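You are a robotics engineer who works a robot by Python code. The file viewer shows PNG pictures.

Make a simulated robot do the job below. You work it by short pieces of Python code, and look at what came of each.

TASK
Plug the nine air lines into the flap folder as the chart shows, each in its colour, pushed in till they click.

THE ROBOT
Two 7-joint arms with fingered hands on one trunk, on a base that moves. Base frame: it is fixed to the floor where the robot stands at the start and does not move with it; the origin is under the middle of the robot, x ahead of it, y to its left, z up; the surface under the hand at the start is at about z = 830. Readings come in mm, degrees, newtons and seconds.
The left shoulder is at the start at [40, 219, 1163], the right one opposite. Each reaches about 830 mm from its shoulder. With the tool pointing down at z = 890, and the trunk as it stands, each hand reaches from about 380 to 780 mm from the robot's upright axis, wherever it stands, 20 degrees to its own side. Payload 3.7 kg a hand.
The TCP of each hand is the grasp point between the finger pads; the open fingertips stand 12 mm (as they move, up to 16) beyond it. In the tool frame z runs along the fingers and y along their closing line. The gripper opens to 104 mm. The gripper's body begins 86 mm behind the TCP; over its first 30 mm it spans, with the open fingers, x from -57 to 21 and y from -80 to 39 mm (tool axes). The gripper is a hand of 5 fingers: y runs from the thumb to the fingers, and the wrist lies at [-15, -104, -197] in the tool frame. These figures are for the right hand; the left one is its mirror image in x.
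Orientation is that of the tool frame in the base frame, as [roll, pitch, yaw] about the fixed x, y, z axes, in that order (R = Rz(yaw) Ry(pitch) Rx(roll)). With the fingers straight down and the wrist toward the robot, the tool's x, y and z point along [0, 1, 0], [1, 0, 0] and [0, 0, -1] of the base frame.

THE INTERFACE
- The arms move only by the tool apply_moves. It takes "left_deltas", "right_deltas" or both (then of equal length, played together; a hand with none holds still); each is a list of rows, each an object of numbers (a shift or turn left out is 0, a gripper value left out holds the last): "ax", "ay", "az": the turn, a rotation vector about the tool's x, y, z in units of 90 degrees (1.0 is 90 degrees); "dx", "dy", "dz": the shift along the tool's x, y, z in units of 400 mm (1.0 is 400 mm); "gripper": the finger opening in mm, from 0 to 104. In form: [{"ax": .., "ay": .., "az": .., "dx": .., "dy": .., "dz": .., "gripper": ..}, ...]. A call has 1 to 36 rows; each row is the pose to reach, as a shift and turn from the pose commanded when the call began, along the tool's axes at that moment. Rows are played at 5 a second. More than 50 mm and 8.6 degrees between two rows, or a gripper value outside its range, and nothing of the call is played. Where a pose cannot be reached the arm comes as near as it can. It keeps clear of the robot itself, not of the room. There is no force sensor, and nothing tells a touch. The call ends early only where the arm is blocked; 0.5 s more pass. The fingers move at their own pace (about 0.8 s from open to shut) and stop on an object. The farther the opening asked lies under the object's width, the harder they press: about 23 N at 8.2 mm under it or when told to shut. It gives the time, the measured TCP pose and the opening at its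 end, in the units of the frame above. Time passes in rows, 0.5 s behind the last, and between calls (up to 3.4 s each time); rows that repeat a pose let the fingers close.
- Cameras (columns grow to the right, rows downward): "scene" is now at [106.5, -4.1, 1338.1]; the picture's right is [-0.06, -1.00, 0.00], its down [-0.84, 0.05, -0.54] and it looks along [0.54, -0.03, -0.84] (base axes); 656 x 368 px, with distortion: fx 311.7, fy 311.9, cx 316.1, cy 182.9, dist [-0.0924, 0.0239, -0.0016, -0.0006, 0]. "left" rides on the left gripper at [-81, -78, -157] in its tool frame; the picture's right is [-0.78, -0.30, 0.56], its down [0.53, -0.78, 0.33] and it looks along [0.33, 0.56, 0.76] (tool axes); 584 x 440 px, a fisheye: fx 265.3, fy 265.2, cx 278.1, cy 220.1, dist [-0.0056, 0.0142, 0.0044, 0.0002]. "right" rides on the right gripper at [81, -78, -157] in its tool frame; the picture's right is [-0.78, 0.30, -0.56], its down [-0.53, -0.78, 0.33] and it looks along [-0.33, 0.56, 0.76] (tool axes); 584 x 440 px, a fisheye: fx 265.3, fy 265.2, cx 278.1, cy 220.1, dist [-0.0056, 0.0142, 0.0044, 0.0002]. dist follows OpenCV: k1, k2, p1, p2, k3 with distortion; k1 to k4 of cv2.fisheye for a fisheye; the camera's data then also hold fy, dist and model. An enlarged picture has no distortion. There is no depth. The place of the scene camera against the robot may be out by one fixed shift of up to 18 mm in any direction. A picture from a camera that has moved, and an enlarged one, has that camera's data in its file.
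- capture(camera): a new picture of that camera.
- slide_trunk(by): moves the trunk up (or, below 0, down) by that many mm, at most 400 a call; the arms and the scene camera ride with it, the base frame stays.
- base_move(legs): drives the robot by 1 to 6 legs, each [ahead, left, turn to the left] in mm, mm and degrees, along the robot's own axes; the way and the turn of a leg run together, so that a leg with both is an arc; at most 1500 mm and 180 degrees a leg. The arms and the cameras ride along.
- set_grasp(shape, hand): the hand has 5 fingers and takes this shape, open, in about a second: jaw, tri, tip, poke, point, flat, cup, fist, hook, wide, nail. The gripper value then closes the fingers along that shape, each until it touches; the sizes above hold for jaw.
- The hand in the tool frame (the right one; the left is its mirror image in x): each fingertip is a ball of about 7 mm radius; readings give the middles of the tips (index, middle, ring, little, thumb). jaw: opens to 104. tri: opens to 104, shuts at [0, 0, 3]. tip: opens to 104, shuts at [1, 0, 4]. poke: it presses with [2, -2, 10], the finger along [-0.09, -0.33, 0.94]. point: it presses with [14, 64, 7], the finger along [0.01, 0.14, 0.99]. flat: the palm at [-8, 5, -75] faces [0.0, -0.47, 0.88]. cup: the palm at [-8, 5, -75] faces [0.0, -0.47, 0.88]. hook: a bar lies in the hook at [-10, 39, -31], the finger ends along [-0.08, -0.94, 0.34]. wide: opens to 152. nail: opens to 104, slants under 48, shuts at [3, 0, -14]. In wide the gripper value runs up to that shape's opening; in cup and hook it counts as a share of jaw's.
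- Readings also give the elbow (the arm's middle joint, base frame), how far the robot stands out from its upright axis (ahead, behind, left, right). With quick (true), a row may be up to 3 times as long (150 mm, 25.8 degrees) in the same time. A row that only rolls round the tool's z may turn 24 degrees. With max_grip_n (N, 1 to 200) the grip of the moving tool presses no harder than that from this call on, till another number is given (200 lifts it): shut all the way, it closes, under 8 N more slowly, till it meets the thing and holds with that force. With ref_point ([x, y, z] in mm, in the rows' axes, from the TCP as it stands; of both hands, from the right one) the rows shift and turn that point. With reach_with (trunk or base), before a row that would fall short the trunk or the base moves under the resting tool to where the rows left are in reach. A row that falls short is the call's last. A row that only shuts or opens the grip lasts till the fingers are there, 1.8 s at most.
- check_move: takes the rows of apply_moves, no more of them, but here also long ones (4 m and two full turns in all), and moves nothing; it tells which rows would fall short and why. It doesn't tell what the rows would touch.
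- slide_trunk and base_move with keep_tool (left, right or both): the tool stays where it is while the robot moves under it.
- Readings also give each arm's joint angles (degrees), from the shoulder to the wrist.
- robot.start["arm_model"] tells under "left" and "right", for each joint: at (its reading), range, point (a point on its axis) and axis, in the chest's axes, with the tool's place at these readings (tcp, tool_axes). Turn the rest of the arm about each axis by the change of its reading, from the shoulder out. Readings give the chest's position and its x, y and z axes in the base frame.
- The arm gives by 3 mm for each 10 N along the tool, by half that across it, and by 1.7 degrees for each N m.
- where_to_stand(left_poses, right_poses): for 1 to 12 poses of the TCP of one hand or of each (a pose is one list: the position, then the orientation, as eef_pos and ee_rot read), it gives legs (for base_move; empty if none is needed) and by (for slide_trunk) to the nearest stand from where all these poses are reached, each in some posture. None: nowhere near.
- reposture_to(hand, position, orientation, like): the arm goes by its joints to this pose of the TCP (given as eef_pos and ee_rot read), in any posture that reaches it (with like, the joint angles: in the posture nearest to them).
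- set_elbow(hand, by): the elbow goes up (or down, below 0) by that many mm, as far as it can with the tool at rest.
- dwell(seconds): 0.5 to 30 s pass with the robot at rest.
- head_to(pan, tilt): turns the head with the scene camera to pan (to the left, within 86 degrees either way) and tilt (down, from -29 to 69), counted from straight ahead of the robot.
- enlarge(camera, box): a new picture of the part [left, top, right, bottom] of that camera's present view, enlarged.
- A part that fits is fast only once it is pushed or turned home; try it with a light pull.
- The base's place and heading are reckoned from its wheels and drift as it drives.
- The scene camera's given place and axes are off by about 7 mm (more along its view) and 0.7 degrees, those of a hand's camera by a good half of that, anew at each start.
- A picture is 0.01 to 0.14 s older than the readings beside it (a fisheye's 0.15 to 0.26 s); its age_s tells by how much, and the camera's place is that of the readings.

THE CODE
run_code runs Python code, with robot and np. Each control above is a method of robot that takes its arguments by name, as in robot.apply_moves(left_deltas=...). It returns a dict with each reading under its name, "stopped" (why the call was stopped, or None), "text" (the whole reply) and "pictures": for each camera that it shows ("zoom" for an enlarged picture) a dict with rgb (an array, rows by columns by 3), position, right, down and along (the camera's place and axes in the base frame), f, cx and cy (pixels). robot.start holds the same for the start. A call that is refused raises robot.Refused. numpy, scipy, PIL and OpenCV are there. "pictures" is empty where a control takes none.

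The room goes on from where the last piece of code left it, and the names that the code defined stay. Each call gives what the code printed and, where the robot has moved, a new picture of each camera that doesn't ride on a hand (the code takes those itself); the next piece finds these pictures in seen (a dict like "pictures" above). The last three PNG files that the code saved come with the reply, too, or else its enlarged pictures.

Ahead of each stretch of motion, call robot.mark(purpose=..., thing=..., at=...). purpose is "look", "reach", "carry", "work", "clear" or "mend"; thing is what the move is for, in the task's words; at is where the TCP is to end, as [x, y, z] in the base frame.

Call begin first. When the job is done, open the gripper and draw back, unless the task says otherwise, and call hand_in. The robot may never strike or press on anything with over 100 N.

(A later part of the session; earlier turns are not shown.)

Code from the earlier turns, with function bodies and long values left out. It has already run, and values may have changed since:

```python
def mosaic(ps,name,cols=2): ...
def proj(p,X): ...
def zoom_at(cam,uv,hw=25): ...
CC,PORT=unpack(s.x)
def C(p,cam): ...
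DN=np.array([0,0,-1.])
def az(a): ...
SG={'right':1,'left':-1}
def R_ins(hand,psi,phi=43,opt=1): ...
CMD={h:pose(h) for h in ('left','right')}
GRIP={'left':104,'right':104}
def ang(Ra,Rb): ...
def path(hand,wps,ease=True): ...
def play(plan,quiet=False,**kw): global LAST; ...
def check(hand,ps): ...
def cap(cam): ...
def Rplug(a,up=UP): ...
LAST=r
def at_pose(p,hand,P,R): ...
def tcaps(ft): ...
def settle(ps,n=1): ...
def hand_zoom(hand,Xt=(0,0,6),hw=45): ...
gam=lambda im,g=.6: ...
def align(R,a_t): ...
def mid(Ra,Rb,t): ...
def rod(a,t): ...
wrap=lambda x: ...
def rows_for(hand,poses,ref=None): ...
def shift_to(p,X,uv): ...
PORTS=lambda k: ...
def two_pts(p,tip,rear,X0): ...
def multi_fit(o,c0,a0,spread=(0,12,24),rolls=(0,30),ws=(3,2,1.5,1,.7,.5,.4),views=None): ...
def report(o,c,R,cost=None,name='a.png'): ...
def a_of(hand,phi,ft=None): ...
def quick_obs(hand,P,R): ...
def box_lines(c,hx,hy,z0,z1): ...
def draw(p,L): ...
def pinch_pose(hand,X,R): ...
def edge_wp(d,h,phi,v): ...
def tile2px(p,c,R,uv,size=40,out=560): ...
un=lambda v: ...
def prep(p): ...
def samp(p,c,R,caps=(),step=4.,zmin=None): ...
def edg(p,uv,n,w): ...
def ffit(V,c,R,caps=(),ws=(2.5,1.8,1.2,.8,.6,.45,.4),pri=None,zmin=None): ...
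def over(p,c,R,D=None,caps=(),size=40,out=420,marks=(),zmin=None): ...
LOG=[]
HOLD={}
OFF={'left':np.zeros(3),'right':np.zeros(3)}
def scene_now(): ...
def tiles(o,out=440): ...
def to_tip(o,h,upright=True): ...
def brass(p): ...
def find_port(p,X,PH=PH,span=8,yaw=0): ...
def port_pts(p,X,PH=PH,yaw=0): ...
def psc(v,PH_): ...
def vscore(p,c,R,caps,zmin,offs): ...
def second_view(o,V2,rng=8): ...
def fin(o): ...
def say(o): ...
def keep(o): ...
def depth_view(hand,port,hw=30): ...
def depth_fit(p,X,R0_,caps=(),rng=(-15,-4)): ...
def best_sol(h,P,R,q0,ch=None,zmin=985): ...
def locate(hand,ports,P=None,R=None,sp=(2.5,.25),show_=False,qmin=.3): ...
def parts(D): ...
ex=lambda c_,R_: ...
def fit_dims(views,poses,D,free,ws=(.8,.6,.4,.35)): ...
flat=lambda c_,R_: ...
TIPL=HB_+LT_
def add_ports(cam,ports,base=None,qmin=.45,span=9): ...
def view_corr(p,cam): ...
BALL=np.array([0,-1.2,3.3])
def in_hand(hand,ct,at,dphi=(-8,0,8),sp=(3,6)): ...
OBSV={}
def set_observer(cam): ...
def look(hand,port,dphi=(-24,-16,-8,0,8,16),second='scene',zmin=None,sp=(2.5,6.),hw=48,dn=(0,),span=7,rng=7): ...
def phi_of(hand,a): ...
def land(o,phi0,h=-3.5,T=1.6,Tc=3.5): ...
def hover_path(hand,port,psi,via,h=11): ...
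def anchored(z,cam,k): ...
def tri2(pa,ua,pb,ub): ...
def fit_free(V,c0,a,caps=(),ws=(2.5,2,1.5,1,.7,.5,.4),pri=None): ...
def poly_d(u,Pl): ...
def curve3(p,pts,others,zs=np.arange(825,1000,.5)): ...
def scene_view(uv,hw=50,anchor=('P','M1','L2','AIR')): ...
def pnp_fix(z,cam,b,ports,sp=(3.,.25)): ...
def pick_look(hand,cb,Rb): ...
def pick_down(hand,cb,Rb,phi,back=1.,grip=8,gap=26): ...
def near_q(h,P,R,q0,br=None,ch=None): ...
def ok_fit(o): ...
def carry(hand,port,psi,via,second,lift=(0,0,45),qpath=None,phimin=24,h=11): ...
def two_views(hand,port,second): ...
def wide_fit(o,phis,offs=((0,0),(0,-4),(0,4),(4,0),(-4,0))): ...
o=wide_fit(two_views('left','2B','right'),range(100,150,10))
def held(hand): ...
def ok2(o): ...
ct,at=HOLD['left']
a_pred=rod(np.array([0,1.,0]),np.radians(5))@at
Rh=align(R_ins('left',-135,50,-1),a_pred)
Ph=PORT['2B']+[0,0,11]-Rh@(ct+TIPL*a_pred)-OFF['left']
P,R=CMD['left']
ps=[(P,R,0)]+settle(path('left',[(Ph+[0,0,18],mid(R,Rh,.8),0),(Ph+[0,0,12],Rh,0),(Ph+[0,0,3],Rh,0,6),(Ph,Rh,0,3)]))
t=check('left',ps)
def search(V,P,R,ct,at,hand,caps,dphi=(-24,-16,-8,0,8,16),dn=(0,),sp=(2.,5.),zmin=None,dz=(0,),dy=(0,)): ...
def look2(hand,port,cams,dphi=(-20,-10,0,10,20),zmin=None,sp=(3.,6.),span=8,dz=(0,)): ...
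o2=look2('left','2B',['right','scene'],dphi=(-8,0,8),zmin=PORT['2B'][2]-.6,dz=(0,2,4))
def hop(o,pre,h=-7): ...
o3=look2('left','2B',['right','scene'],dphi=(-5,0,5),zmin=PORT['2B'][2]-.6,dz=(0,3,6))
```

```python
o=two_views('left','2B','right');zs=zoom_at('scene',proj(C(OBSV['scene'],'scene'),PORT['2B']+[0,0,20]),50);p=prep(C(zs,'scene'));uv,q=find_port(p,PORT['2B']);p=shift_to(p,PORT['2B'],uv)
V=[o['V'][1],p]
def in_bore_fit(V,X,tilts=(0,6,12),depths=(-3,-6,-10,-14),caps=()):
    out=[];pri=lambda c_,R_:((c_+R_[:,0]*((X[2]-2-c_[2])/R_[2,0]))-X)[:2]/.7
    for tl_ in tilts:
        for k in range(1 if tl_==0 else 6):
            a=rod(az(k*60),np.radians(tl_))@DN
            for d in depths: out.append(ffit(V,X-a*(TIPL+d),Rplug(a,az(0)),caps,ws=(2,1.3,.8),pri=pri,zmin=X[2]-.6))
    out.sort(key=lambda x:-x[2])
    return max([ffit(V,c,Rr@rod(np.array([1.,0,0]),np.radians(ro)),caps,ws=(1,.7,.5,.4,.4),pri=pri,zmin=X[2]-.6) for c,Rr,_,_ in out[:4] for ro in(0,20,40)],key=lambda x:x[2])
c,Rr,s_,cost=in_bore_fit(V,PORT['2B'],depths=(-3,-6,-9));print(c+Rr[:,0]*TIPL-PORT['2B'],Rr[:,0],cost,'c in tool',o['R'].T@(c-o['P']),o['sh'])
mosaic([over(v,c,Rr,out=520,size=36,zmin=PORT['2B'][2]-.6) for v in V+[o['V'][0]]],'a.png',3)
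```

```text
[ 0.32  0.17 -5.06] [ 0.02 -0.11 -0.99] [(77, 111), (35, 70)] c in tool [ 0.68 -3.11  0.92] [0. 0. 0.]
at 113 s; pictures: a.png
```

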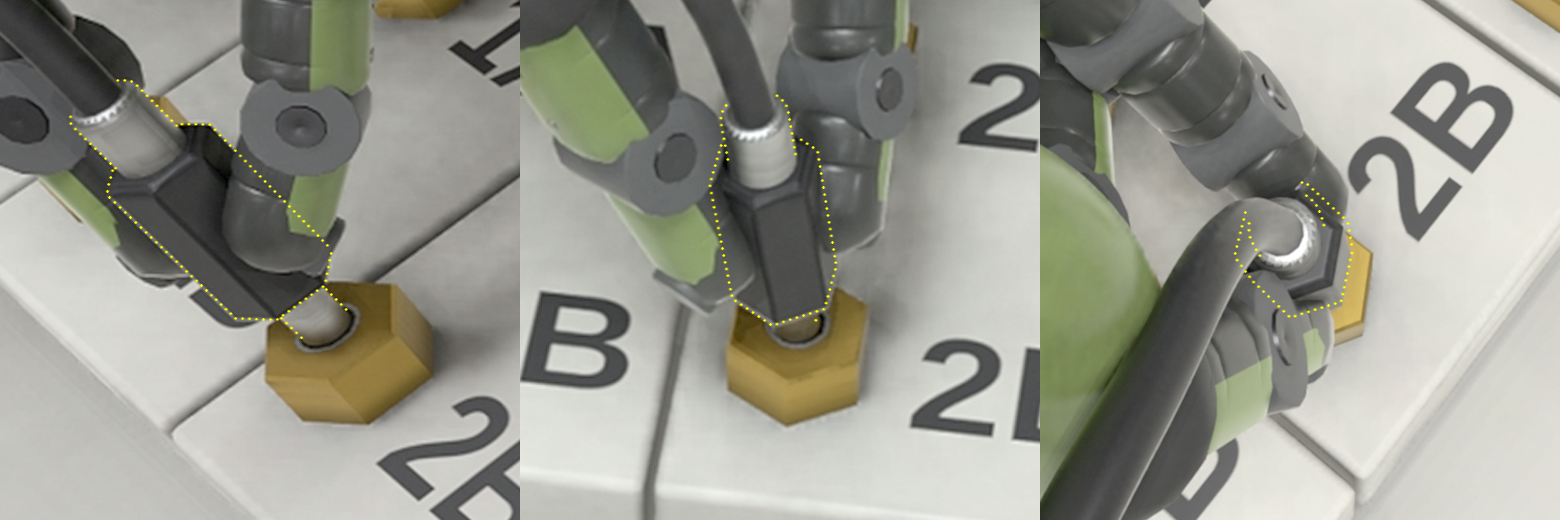

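```python
import inspect
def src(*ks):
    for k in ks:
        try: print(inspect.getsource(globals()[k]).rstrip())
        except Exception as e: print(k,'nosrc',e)
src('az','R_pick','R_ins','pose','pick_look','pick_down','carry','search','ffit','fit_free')
```

```text
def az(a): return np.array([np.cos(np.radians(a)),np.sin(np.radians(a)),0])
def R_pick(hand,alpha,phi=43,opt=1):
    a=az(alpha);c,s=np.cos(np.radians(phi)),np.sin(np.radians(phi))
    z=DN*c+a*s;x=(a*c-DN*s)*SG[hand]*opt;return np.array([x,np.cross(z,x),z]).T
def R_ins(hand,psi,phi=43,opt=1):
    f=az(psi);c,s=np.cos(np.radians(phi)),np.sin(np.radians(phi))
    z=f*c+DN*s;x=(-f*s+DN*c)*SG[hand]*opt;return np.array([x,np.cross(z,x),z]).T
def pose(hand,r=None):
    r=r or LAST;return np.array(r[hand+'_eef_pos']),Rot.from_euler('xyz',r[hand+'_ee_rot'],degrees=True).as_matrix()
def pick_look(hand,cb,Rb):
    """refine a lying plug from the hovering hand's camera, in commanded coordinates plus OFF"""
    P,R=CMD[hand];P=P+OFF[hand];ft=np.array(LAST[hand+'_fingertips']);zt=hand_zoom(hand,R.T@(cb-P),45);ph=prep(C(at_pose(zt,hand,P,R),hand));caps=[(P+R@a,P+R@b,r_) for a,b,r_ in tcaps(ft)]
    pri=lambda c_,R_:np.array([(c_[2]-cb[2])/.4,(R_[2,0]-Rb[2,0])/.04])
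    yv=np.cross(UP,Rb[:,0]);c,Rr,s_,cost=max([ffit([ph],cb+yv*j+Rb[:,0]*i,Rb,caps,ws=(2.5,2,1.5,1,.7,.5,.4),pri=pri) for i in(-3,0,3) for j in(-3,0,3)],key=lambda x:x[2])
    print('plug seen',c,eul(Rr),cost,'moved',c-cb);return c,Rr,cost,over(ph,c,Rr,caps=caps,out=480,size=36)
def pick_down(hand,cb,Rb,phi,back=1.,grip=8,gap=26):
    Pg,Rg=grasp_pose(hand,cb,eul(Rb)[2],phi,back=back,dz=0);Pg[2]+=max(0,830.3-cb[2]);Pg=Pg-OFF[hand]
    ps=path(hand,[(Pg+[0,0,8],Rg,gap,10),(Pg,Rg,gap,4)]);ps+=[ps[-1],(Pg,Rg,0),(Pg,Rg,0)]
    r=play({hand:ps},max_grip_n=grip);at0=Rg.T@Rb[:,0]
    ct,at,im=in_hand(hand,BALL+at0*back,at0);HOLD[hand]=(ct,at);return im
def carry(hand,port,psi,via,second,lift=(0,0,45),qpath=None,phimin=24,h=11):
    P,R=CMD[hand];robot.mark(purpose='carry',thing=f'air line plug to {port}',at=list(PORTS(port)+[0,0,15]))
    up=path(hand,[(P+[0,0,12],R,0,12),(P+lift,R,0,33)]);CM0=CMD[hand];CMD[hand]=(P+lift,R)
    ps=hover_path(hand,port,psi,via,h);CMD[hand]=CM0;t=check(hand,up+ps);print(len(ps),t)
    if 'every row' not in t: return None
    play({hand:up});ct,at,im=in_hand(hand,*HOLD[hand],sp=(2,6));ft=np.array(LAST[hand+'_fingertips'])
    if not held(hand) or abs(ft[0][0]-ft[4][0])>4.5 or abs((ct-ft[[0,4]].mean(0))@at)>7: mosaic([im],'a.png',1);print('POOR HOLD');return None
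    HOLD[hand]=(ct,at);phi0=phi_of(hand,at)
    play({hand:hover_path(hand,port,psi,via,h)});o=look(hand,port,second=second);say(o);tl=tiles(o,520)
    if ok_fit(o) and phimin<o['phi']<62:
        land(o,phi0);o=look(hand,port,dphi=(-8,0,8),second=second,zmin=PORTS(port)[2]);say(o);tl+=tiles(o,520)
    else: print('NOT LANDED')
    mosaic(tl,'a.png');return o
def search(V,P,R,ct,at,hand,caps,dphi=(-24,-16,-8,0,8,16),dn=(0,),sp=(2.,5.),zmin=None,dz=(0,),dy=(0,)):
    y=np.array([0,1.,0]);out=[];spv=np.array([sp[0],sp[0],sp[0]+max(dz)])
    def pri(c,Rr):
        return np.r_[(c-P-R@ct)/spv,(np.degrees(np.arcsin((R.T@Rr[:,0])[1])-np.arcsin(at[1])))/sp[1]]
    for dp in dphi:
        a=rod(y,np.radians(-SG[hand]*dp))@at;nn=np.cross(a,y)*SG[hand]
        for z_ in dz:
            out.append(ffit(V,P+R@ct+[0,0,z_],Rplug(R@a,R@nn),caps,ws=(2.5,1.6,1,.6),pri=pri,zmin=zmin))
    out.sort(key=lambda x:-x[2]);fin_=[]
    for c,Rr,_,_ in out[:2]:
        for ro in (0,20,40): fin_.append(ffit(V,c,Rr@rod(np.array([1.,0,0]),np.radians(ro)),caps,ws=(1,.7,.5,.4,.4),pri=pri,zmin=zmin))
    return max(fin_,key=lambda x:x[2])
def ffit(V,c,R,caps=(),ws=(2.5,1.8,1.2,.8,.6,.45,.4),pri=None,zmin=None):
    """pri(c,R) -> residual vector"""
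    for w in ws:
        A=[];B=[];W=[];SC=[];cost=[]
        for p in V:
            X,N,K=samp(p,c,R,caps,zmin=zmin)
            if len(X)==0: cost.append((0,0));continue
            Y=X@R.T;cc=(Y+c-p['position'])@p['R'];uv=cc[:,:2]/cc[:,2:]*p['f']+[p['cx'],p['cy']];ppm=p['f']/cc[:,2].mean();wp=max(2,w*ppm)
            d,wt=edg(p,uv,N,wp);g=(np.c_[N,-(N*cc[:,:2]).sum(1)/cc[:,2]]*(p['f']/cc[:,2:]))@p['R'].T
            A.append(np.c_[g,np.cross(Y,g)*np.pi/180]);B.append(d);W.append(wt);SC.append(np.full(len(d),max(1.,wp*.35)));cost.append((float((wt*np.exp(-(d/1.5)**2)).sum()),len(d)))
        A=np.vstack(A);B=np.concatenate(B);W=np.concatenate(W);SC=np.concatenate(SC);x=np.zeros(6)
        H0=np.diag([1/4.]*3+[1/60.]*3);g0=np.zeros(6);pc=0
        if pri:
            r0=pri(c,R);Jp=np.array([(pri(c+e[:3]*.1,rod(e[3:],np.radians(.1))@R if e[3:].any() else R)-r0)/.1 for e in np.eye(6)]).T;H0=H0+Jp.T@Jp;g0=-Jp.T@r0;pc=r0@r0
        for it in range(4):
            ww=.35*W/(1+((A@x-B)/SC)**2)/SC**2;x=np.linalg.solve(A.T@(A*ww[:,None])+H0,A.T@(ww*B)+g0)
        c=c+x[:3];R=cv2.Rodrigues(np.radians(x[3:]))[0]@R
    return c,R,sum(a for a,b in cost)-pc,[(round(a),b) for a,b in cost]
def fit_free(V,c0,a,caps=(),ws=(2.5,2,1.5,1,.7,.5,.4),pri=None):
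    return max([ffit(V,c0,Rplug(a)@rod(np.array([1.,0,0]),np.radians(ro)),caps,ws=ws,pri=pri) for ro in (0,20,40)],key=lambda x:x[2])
at 113 s; pictures: none, as the robot has not moved
```

```python
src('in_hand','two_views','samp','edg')
X=PORT['2B']
zs=zoom_at('scene',proj(C(OBSV['scene'],'scene'),X+[0,0,20]),40);zr=zoom_at('right',proj(C(OBSV['right'],'right'),X+[0,0,20]),36)
mosaic([gam(zs['rgb']),gam(zr['rgb']),cap('scene'),cap('right'),cap('left')],'a.png',2)
print(LAST['text'])
```

```text
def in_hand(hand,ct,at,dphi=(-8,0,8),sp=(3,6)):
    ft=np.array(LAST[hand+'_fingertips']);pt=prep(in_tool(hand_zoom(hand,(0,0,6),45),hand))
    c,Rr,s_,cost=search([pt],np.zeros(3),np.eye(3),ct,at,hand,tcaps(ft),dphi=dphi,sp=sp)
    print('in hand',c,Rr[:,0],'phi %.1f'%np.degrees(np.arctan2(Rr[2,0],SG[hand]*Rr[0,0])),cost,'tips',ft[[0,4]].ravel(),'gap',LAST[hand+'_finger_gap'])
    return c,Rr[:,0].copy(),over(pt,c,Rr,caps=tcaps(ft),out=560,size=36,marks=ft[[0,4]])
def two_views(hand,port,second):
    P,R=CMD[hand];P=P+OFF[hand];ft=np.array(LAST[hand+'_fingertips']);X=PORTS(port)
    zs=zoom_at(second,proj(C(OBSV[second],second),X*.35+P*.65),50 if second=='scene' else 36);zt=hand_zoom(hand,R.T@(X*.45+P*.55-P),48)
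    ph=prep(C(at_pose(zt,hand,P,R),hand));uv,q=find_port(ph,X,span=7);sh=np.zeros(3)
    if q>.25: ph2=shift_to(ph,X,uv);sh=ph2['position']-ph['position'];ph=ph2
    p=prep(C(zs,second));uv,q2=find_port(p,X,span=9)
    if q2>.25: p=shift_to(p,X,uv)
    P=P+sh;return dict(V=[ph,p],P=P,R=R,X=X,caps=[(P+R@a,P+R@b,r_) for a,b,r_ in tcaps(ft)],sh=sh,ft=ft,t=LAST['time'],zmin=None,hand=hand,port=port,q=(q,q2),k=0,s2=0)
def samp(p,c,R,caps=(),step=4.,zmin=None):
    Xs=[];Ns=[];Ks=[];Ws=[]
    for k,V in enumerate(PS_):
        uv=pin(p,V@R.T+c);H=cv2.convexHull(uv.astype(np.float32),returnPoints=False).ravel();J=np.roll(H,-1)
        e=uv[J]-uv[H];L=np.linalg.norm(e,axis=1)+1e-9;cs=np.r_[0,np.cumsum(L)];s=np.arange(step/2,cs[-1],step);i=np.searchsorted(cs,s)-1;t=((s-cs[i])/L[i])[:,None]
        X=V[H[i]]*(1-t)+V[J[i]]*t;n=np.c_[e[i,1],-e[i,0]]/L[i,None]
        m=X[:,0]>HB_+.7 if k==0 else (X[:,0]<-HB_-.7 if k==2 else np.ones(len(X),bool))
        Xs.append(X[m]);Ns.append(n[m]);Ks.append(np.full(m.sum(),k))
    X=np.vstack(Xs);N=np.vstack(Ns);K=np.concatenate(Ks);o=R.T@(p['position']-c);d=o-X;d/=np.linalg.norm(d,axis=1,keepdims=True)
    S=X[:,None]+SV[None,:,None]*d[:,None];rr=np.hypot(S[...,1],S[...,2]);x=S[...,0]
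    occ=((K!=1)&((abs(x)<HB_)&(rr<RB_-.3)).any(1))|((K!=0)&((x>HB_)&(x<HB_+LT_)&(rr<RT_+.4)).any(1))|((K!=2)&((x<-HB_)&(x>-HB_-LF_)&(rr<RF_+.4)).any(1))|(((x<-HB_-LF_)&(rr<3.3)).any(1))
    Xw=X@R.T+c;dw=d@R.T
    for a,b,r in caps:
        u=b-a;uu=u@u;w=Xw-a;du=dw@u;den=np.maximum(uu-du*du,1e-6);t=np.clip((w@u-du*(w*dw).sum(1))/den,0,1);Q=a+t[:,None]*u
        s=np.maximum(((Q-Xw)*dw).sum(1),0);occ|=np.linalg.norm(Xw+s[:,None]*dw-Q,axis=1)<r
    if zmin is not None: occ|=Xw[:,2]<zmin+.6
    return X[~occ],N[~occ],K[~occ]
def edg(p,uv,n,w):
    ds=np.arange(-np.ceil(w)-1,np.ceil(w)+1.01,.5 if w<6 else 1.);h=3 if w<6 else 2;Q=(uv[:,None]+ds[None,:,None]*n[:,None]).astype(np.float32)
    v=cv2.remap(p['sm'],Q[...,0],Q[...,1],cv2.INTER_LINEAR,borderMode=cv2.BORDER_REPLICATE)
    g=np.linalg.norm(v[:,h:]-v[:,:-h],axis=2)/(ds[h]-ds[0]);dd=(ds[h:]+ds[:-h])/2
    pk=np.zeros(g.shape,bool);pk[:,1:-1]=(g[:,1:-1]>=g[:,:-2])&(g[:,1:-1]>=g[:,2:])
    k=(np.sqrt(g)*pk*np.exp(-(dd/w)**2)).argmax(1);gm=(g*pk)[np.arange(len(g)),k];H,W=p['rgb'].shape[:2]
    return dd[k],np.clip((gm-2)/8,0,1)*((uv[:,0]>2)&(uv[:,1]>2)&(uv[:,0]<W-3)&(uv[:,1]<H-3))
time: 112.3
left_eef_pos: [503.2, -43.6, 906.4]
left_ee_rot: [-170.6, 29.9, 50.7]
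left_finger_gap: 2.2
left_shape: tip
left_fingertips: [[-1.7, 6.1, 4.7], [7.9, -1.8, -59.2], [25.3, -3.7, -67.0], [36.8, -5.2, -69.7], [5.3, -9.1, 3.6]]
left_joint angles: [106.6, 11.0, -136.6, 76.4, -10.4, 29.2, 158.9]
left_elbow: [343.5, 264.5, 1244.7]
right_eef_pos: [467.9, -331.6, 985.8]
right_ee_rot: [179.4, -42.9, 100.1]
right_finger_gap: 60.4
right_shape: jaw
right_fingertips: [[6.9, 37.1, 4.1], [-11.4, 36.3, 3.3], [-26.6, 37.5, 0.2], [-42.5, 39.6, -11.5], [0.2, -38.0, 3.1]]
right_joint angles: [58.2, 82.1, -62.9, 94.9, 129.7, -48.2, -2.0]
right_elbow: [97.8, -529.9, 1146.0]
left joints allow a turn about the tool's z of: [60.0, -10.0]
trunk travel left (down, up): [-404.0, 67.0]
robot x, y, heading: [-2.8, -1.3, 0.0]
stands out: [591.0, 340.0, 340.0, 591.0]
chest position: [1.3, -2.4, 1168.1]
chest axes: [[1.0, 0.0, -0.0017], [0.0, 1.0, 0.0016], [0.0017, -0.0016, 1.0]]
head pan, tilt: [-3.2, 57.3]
at 113 s; pictures: a.png
```

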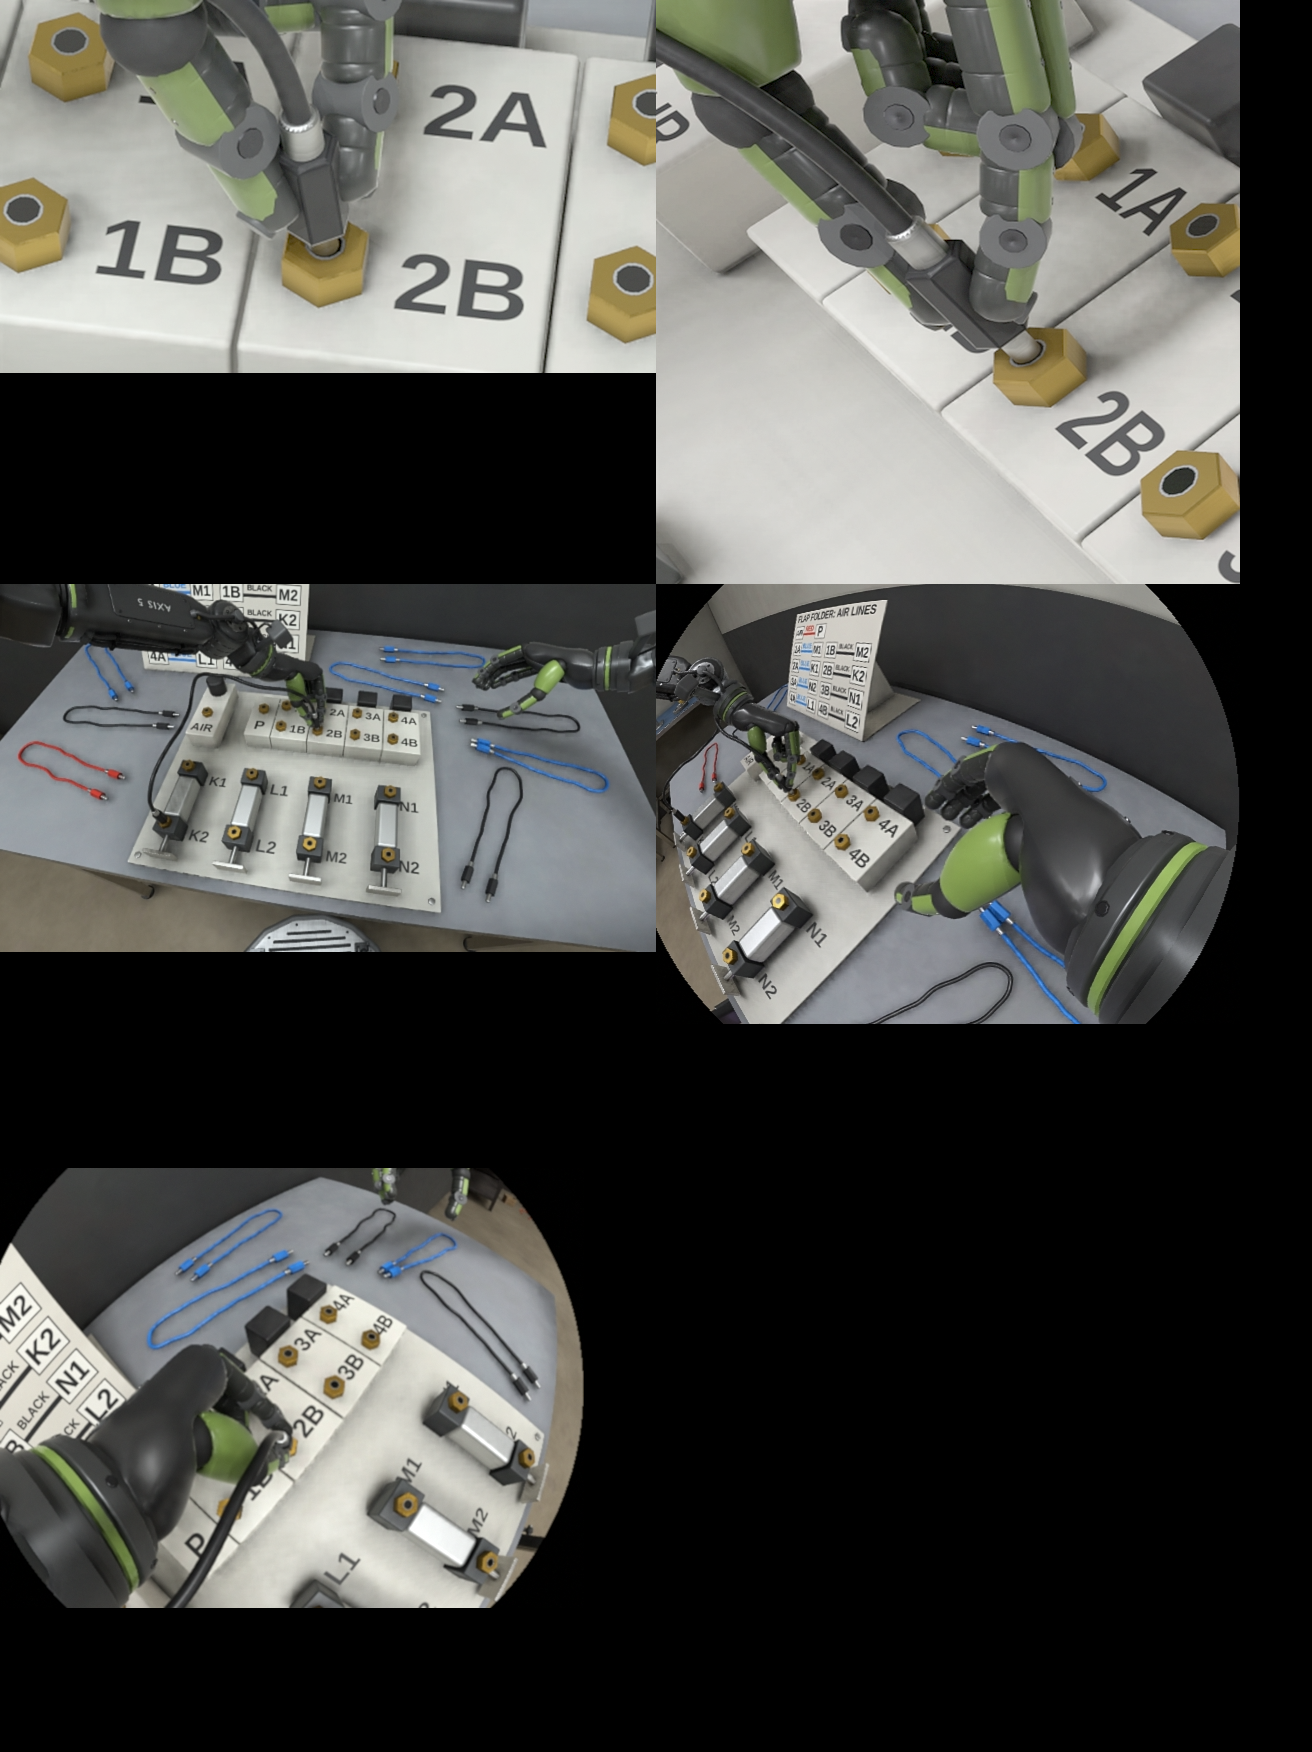

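```python
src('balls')
hand='left';P,R=CMD[hand];P=P+OFF[hand];ft=np.array(LAST[hand+'_fingertips'])
Vs=[anchored(zs,'scene','2B'),anchored(zr,'right','2B')]
caps=[(P+R@a,P+R@b,r_) for a,b,r_ in tcaps(ft)]
c,Rr,s_,cost=in_bore_fit(Vs,X,caps=caps)
print(c,Rr[:,0],cost,'tip',c+Rr[:,0]*TIPL-X,'in tool',R.T@(c-P),R.T@Rr[:,0])
T=[P+R@ft[0],P+R@ft[4]]
for t in T: v=t-c;print(t-X,'along',v@Rr[:,0],'perp',np.linalg.norm(np.cross(v,Rr[:,0])))
zh=prep(C(at_pose(hand_zoom(hand,(0,0,0),45),hand,P,R),hand))
mosaic([over(v,c,Rr,caps=caps,marks=[X]+T,out=640,size=32,zmin=X[2]) for v in Vs+[zh]],'a.png',2)
```

```text
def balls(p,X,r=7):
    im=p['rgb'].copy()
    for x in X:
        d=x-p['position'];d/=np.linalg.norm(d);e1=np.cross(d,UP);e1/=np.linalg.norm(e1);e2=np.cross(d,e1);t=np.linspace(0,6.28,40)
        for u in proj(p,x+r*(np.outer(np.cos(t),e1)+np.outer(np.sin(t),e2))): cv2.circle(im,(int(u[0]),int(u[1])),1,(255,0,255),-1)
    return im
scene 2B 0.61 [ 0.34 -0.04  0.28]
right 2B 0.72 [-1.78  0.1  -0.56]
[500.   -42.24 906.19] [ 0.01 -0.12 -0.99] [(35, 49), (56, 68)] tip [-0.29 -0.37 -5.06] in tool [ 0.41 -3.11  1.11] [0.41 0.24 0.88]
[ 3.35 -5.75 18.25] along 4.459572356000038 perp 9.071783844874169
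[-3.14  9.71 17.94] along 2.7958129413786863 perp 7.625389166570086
at 113 s; pictures: a.png
```

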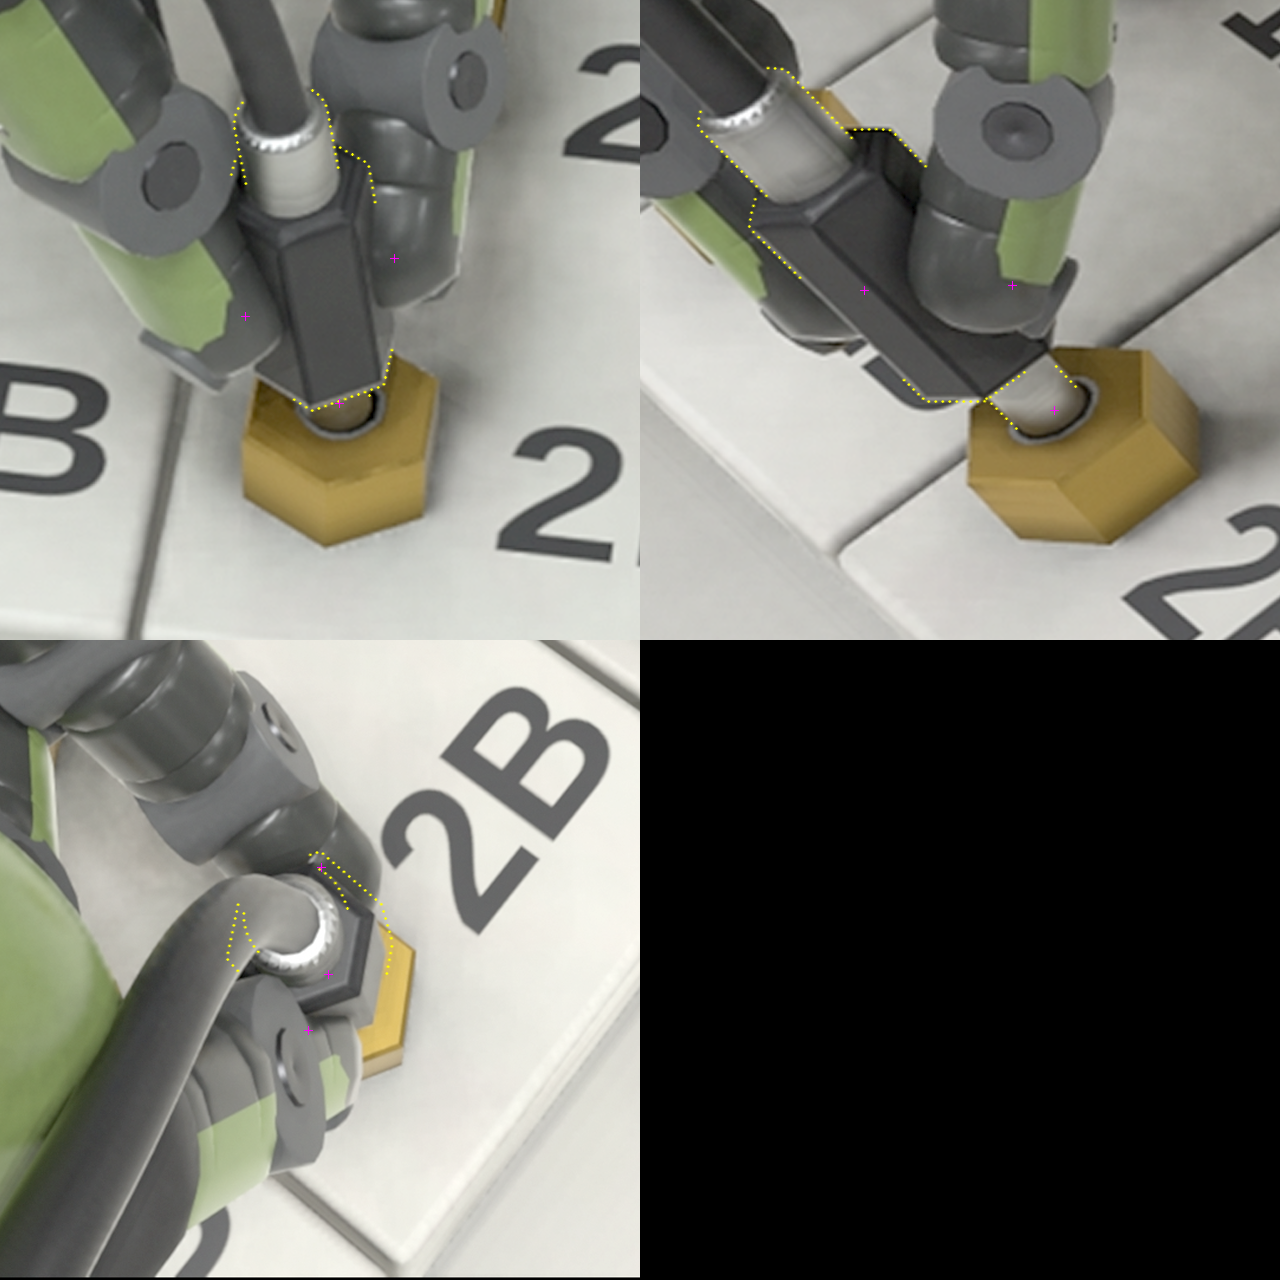

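```python
hand='left';X=PORT['2B'];P,R=CMD[hand];ct=R.T@(c-P-OFF[hand]);at=R.T@Rr[:,0];HOLD[hand]=(ct,at)
R2=mid(R,align(R,at),.7);tt=ct+TIPL*at
piv=(ft[0]+ft[4])/2   # pinch point
def pin_pose(depth,R2=R2):
    s=(tt-piv)@at;piv_ax=tt-s*at
    return X+[0,0,depth+s]-R2@piv_ax-OFF[hand]
ps=[(pin_pose(-6),R2,0),(pin_pose(-9),R2,0),(pin_pose(-12.5),R2,0),(pin_pose(-12.5),R2,0)]
print([ (p[0]-P).round(1) for p in ps],check(hand,ps))
def bore_look(hand,port,cams=('scene','right'),hw=None):
    X=PORTS(port);P,R=CMD[hand];P=P+OFF[hand];ft=np.array(LAST[hand+'_fingertips']);V=[]
    for cam in cams:
        if cam==hand: z=at_pose(hand_zoom(hand,R.T@(X+[0,0,12]-P),45),hand,P,R)
        else: z=zoom_at(cam,proj(C(OBSV[cam],cam),X+[0,0,16]),40 if cam=='scene' else 36)
        p=prep(C(z,cam));uv,q=find_port(p,X,span=8);V.append(shift_to(p,X,uv) if q>.25 else p)
    caps=[(P+R@a,P+R@b,r_) for a,b,r_ in tcaps(ft)];c,Rr,s_,cost=in_bore_fit(V,X,caps=caps)
    T=[P+R@ft[0],P+R@ft[4]];tip=c+Rr[:,0]*TIPL-X
    print('depth %.1f'%tip[2],'axis',Rr[:,0].round(2),cost,'ct',(R.T@(c-P)).round(1),'at',(R.T@Rr[:,0]).round(2),'tips',ft[[0,4]].ravel(),'along',[round((t-c)@Rr[:,0],1) for t in T])
    return dict(V=V,c=c,Rr=Rr,caps=caps,X=X,zmin=X[2],tip=tip,ct=R.T@(c-P),at=R.T@Rr[:,0],T=T,hand=hand,port=port,ft=ft,P=P,R=R,sh=np.zeros(3))
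robot.mark(purpose='work',thing='black air line plug into port 2B',at=list(pin_pose(-15)))
if 'every row' in check(hand,ps):
    play({hand:ps});o=bore_look('left','2B');mosaic(tiles(o,600),'a.png')
```

```text
[array([ 0.5, -2.9, -0.9]), array([ 0.5, -2.9, -3.9]), array([ 0.5, -2.9, -7.4]), array([ 0.5, -2.9, -7.4])] every row is in reach
left 
left t 113.9 pos [502.6 -47.8 901.7] err [-1.23  0.25  3.45] rot err 0.20 gap 0.6 q [ 109.    6. -140.   74.  -11.   31.  163.] elbow [343.9, 240.3, 1254.7] chest z 1166.9
depth -8.3 axis [-0.02 -0.06 -1.  ] [(36, 58), (56, 68)] ct [-0.3 -4.7 -2.8] at [0.38 0.24 0.89] tips [-2.9  2.7  2.7 12.3 -9.5  0.8] along [np.float64(5.7), np.float64(6.9)]
at 114 s; pictures: scene, a.png
```

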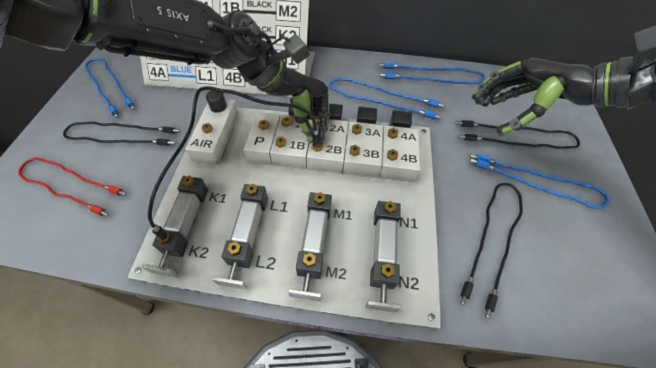

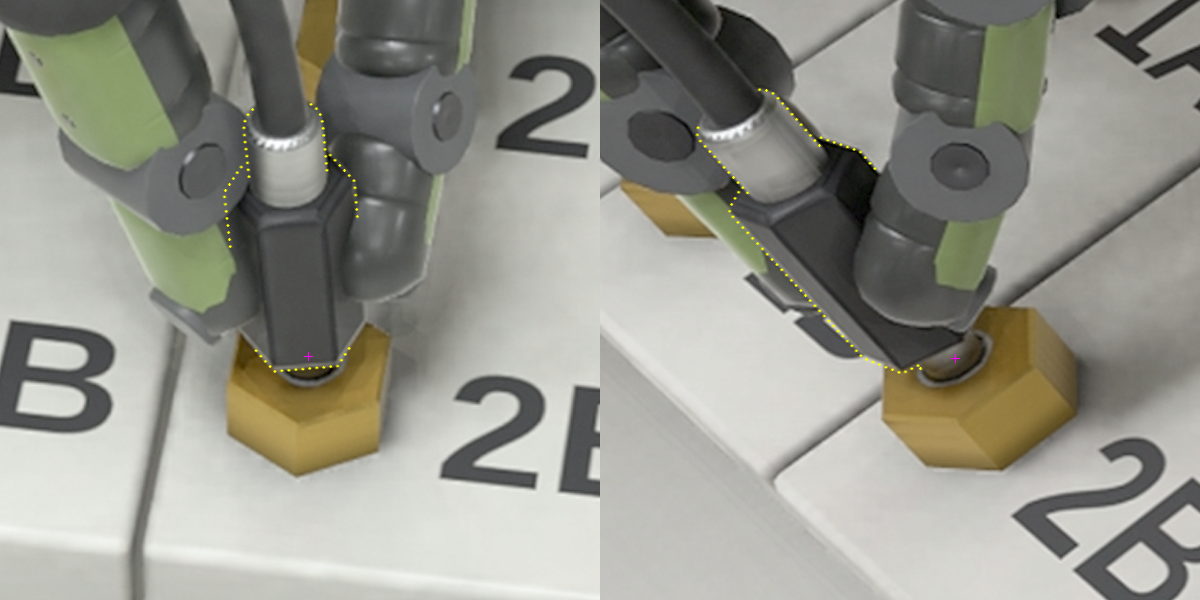

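```python
P,R=CMD['left'];print(R)
for psi in(-150,-140,-135,-125):
  for phi in (58,50,43):
    Rn=R_ins('left',psi,phi,-1);Pn=o['c']+[0,0,4]-Rn@BALL-OFF['left']
    t=check('left',path('left',[(Pn,Rn,22),(Pn-[0,0,16],Rn,22)]))
    try:q=near_q('left',Pn,Rn,np.array(LAST['left_joint angles'])).round()
    except Exception: q=None
    print(psi,phi,round(ang(R,Rn),1),t[:60].replace('\n',' '),q)
```

```text
[[ 0.54  0.71 -0.45]
 [ 0.71 -0.67 -0.2 ]
 [-0.44 -0.21 -0.87]]
-150 58 20.7 every row is in reach left  [ 102.    9. -137.   65.    6.   44.  130.]
-150 50 23.4 every row is in reach left  [  98.    7. -139.   57.   13.   53.  128.]
-150 43 27.5 every row is in reach left  [  94.    5. -141.   49.   19.   62.  129.]
-140 58 14.5 every row is in reach left  [ 105.   12. -139.   75.   10.   31.  132.]
-140 50 18.6 every row is in reach left  [ 101.   12. -138.   69.   15.   39.  131.]
-140 43 23.9 every row is in reach left  [  98.   11. -141.   63.   22.   47.  129.]
-135 58 13.2 every row is in reach left  [ 105.   14. -137.   79.    5.   25.  139.]
-135 50 17.9 every row is in reach left  [ 103.   14. -139.   74.   19.   33.  130.]
-135 43 23.5 every row is in reach left  [  99.   14. -138.   69.   22.   40.  130.]
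-125 58 16.0 every row is in reach left  [ 108.   16. -139.   87.    9.   12.  143.]
-125 50 20.4 every row is in reach left  [ 103.   19. -135.   83.   12.   18.  139.]
-125 43 25.7 every row is in reach left  [ 101.   18. -137.   80.   29.   26.  126.]
at 114 s; pictures: scene
```

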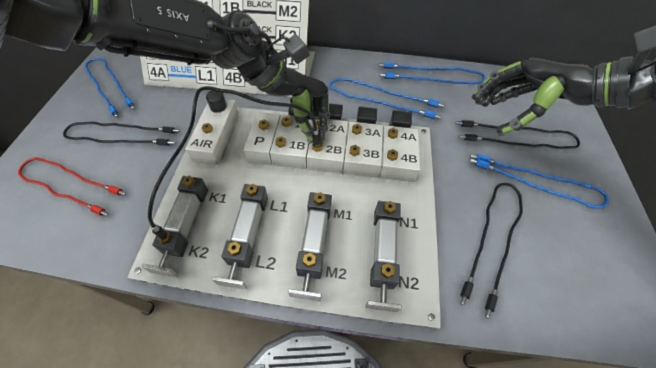

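```python
hand='left';P,R=CMD[hand];Rn=R_ins('left',-150,52,-1);Pn=X+[0,0,TIPL-8.3+4]-Rn@BALL-OFF['left']
robot.mark(purpose='mend',thing='black air line plug in port 2B',at=list(Pn))
ps=[(P+[0,0,2.5],R,26.),(P+[0,0,3],R,26.)]
CM0=CMD[hand];CMD[hand]=(P+[0,0,3],R);GRIP[hand]=26.;ps+=settle(path(hand,[(Pn,Rn,26)]));CMD[hand]=CM0
print(check(hand,ps));play({hand:ps});o=bore_look('left','2B');mosaic(tiles(o,600),'a.png')
```

```text
every row is in reach
left 
left t 115.6 pos [502.2 -44.4 906.8] err [-1.52  1.65 -1.76] rot err 0.22 gap 28.5 q [  94.   14. -124.   61.   -9.   49.  139.] elbow [351.2, 275.6, 1181.1] chest z 1167.9
depth -8.4 axis [ 0.03 -0.06 -1.  ] [(69, 78), (83, 100)] ct [ 2.4 -2.8  6.8] at [0.61 0.06 0.79] tips [  0.   20.4   3.8   0.6 -20.5   2.9] along [np.float64(-2.3), np.float64(-5.2)]
at 116 s; pictures: scene, a.png
```

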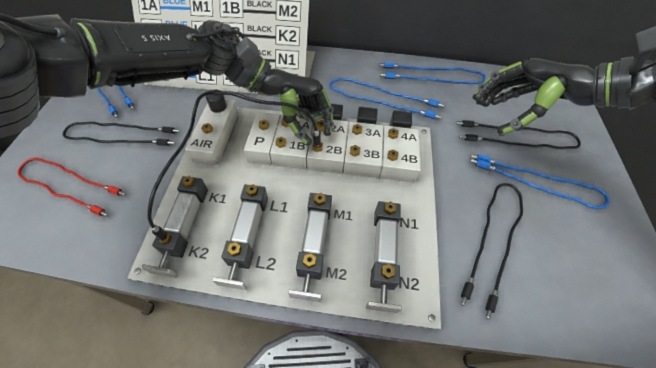

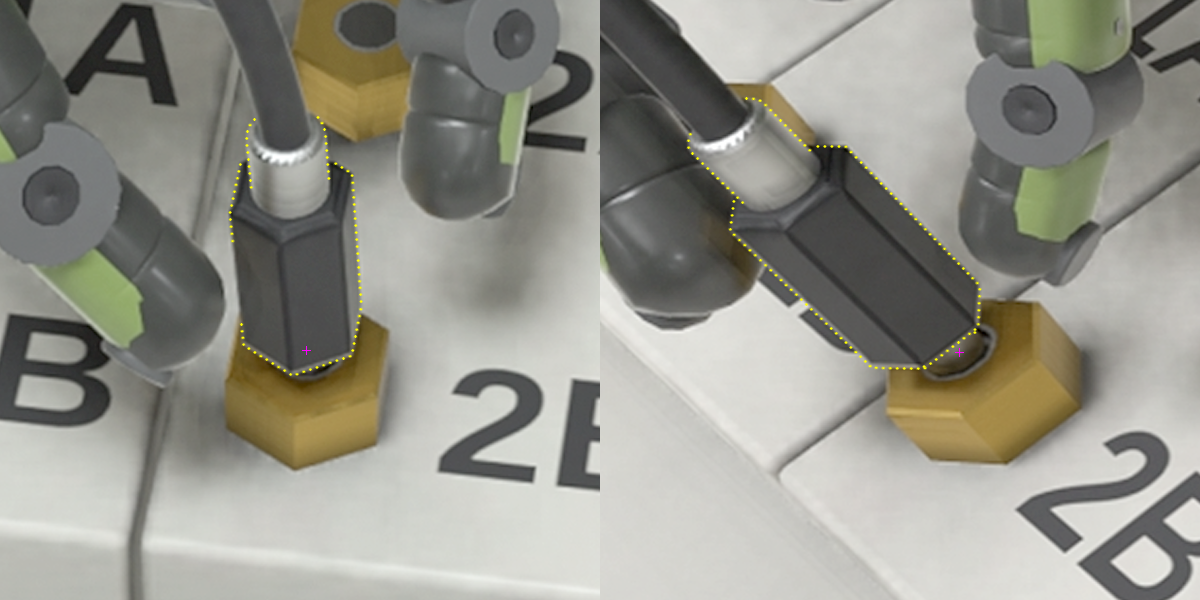

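```python
hand='left';P,R=CMD[hand]
robot.mark(purpose='work',thing='black air line plug into port 2B',at=list(P-[0,0,7]))
ps=[(P,R,0),(P,R,0)]+[(P-[0,0,d],R,0) for d in (4,8,12,15,15)]
play({hand:ps},max_grip_n=17);o=bore_look('left','2B');mosaic(tiles(o,600),'a.png')
```

```text
left t 118.0 pos [503.1 -45.8 896.1] err [-0.62  0.25  2.54] rot err 0.21 gap 8.6 q [  92.   13. -124.   60.   -9.   49.  138.] elbow [352.4, 272.8, 1171.1] chest z 1168.7
depth -9.6 axis [ 0.01 -0.03 -1.  ] [(25, 52), (47, 57)] ct [-6.1 -1.5 -4.3] at [0.61 0.03 0.79] tips [ -3.4   5.1   3.4  -2.  -10.9   2. ] along [np.float64(7.9), np.float64(7.2)]
at 118 s; pictures: scene, a.png
```

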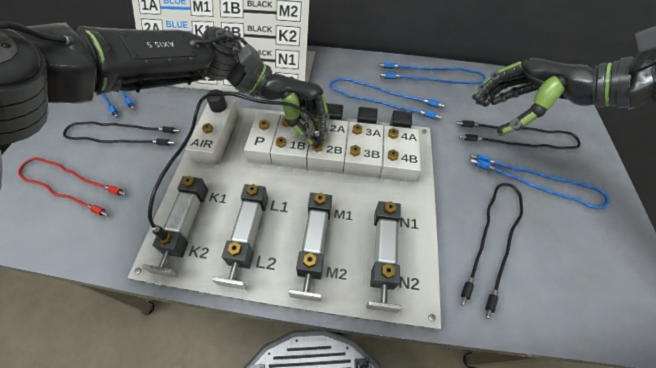

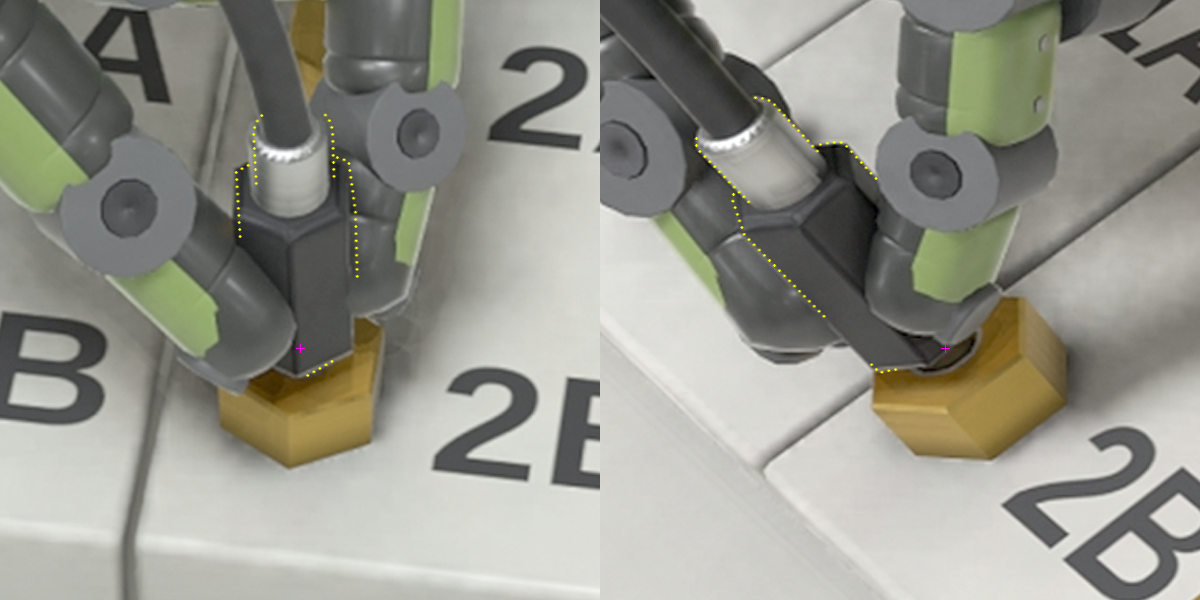

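```python
hand='left';P,R=CMD[hand];Pn=X+[0,0,TIPL-9.6+18.5]-R@BALL-OFF['left'];print(Pn-P)
robot.mark(purpose='work',thing='black air line plug into port 2B',at=list(Pn-[0,0,9]))
ps=[(P+[0,0,3],R,22.),(P+[0,0,4],R,22.),(P*.3+Pn*.7,R,22.),(Pn,R,22.),(Pn,R,22.),(Pn,R,0),(Pn,R,0)]
play({hand:ps},max_grip_n=19);o=bore_look('left','2B');mosaic(tiles(o,600),'a.png')
```

```text
[ 0.   0.  28.2]
left t 120.9 pos [501.9 -44.9 920.7] err [-1.82  1.15 -1.06] rot err 0.22 gap 0.9 q [  96.   14. -124.   63.   -9.   49.  140.] elbow [351.2, 279.3, 1190.1] chest z 1168.2
depth -10.1 axis [-0.04 -0.01 -1.  ] [(43, 46), (51, 57)] ct [12.3 -1.  17.8] at [ 0.59 -0.01  0.81] tips [-2.8  7.8  5.5 -0.1 -9.4  3.7] along [np.float64(-18.9), np.float64(-18.6)]
at 121 s; pictures: scene, a.png
```

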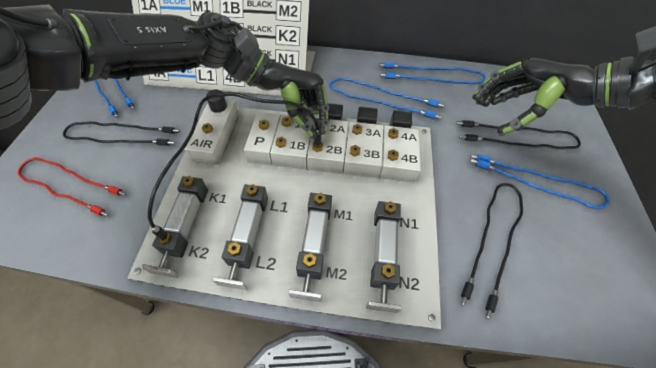

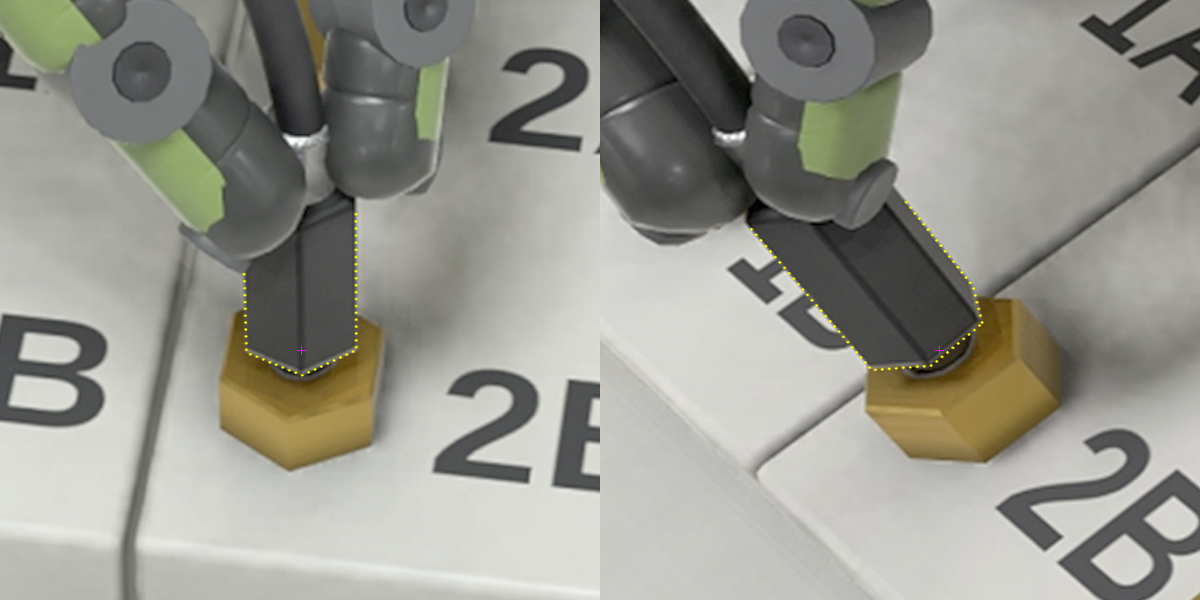

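```python
P,R=CMD[hand]
ps=[(P-[0,0,d],R,0) for d in (5,11,16)]
play({hand:ps});o=bore_look('left','2B');mosaic(tiles(o,600),'a.png')
```

```text
left t 121.9 pos [503.1 -46.8 912.4] err [-0.62 -0.75  6.64] rot err 0.49 gap 0.8 q [  94.   13. -123.   61.   -9.   50.  139.] elbow [354.2, 275.6, 1179.9] chest z 1168.7
depth -13.3 axis [-0.07  0.06 -1.  ] [(25, 40), (37, 49)] ct [ 4.5 -0.2  7.8] at [ 0.59 -0.09  0.81] tips [-2.2  5.5  4.1 -2.2 -9.4  2.7] along [np.float64(-7.4), np.float64(-7.3)]
at 122 s; pictures: scene, a.png
```

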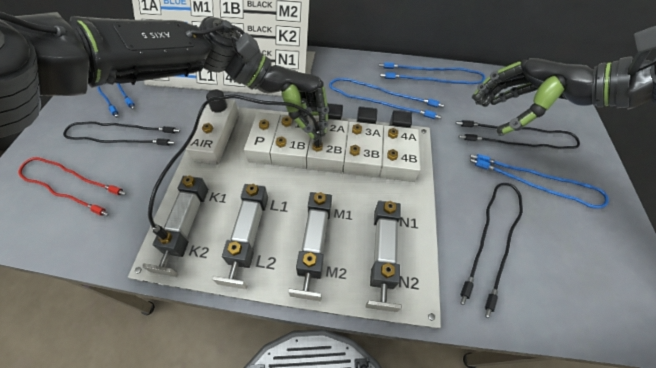

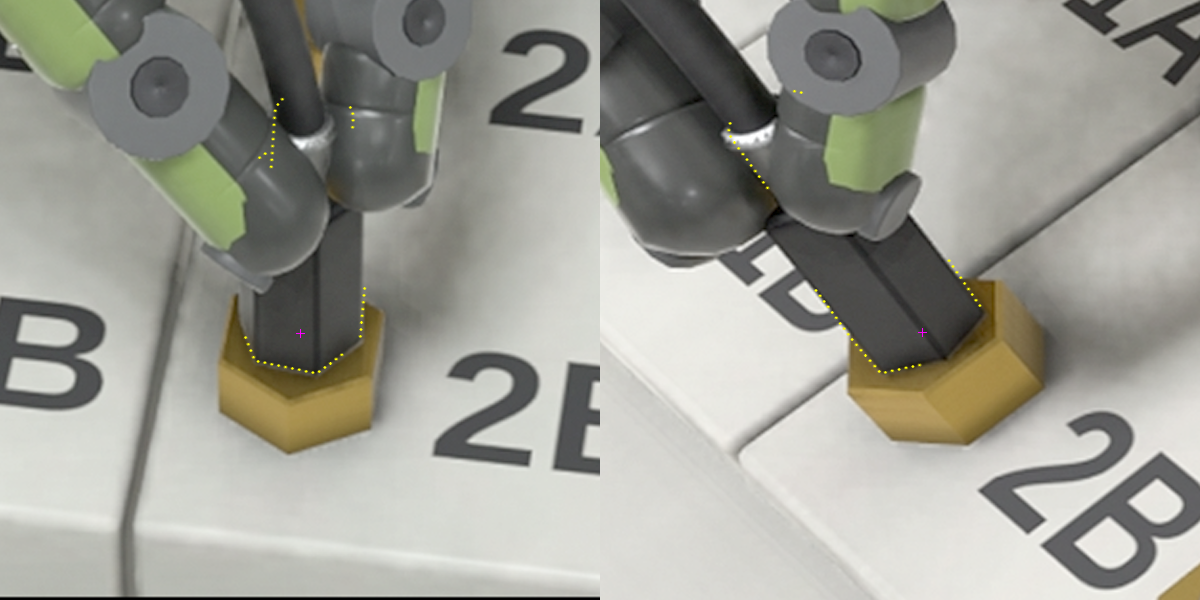

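```python
P,R=CMD[hand]
ps=[(P-[0,0,1.5],R,0),(P+[0,0,4],R,0),(P+[0,0,9],R,0),(P+[0,0,12],R,0),(P+[0,0,12],R,26.),(P+[0,0,12],R,26.)]
play({hand:ps});o=bore_look('left','2B');mosaic(tiles(o,600),'a.png')
```

```text
left t 123.8 pos [503.3 -45.4 917.2] err [-0.42  0.65 -0.56] rot err 0.22 gap 25.0 q [  95.   14. -124.   62.   -9.   49.  140.] elbow [352.7, 277.1, 1185.2] chest z 1168.5
depth -13.4 axis [-0.02 -0.03 -1.  ] [(72, 88), (85, 95)] ct [11.8 -1.5 17.3] at [0.59 0.02 0.81] tips [ -0.5  21.1   4.9   0.6 -22.    3.1] along [np.float64(-16.9), np.float64(-18.4)]
at 124 s; pictures: scene, a.png
```

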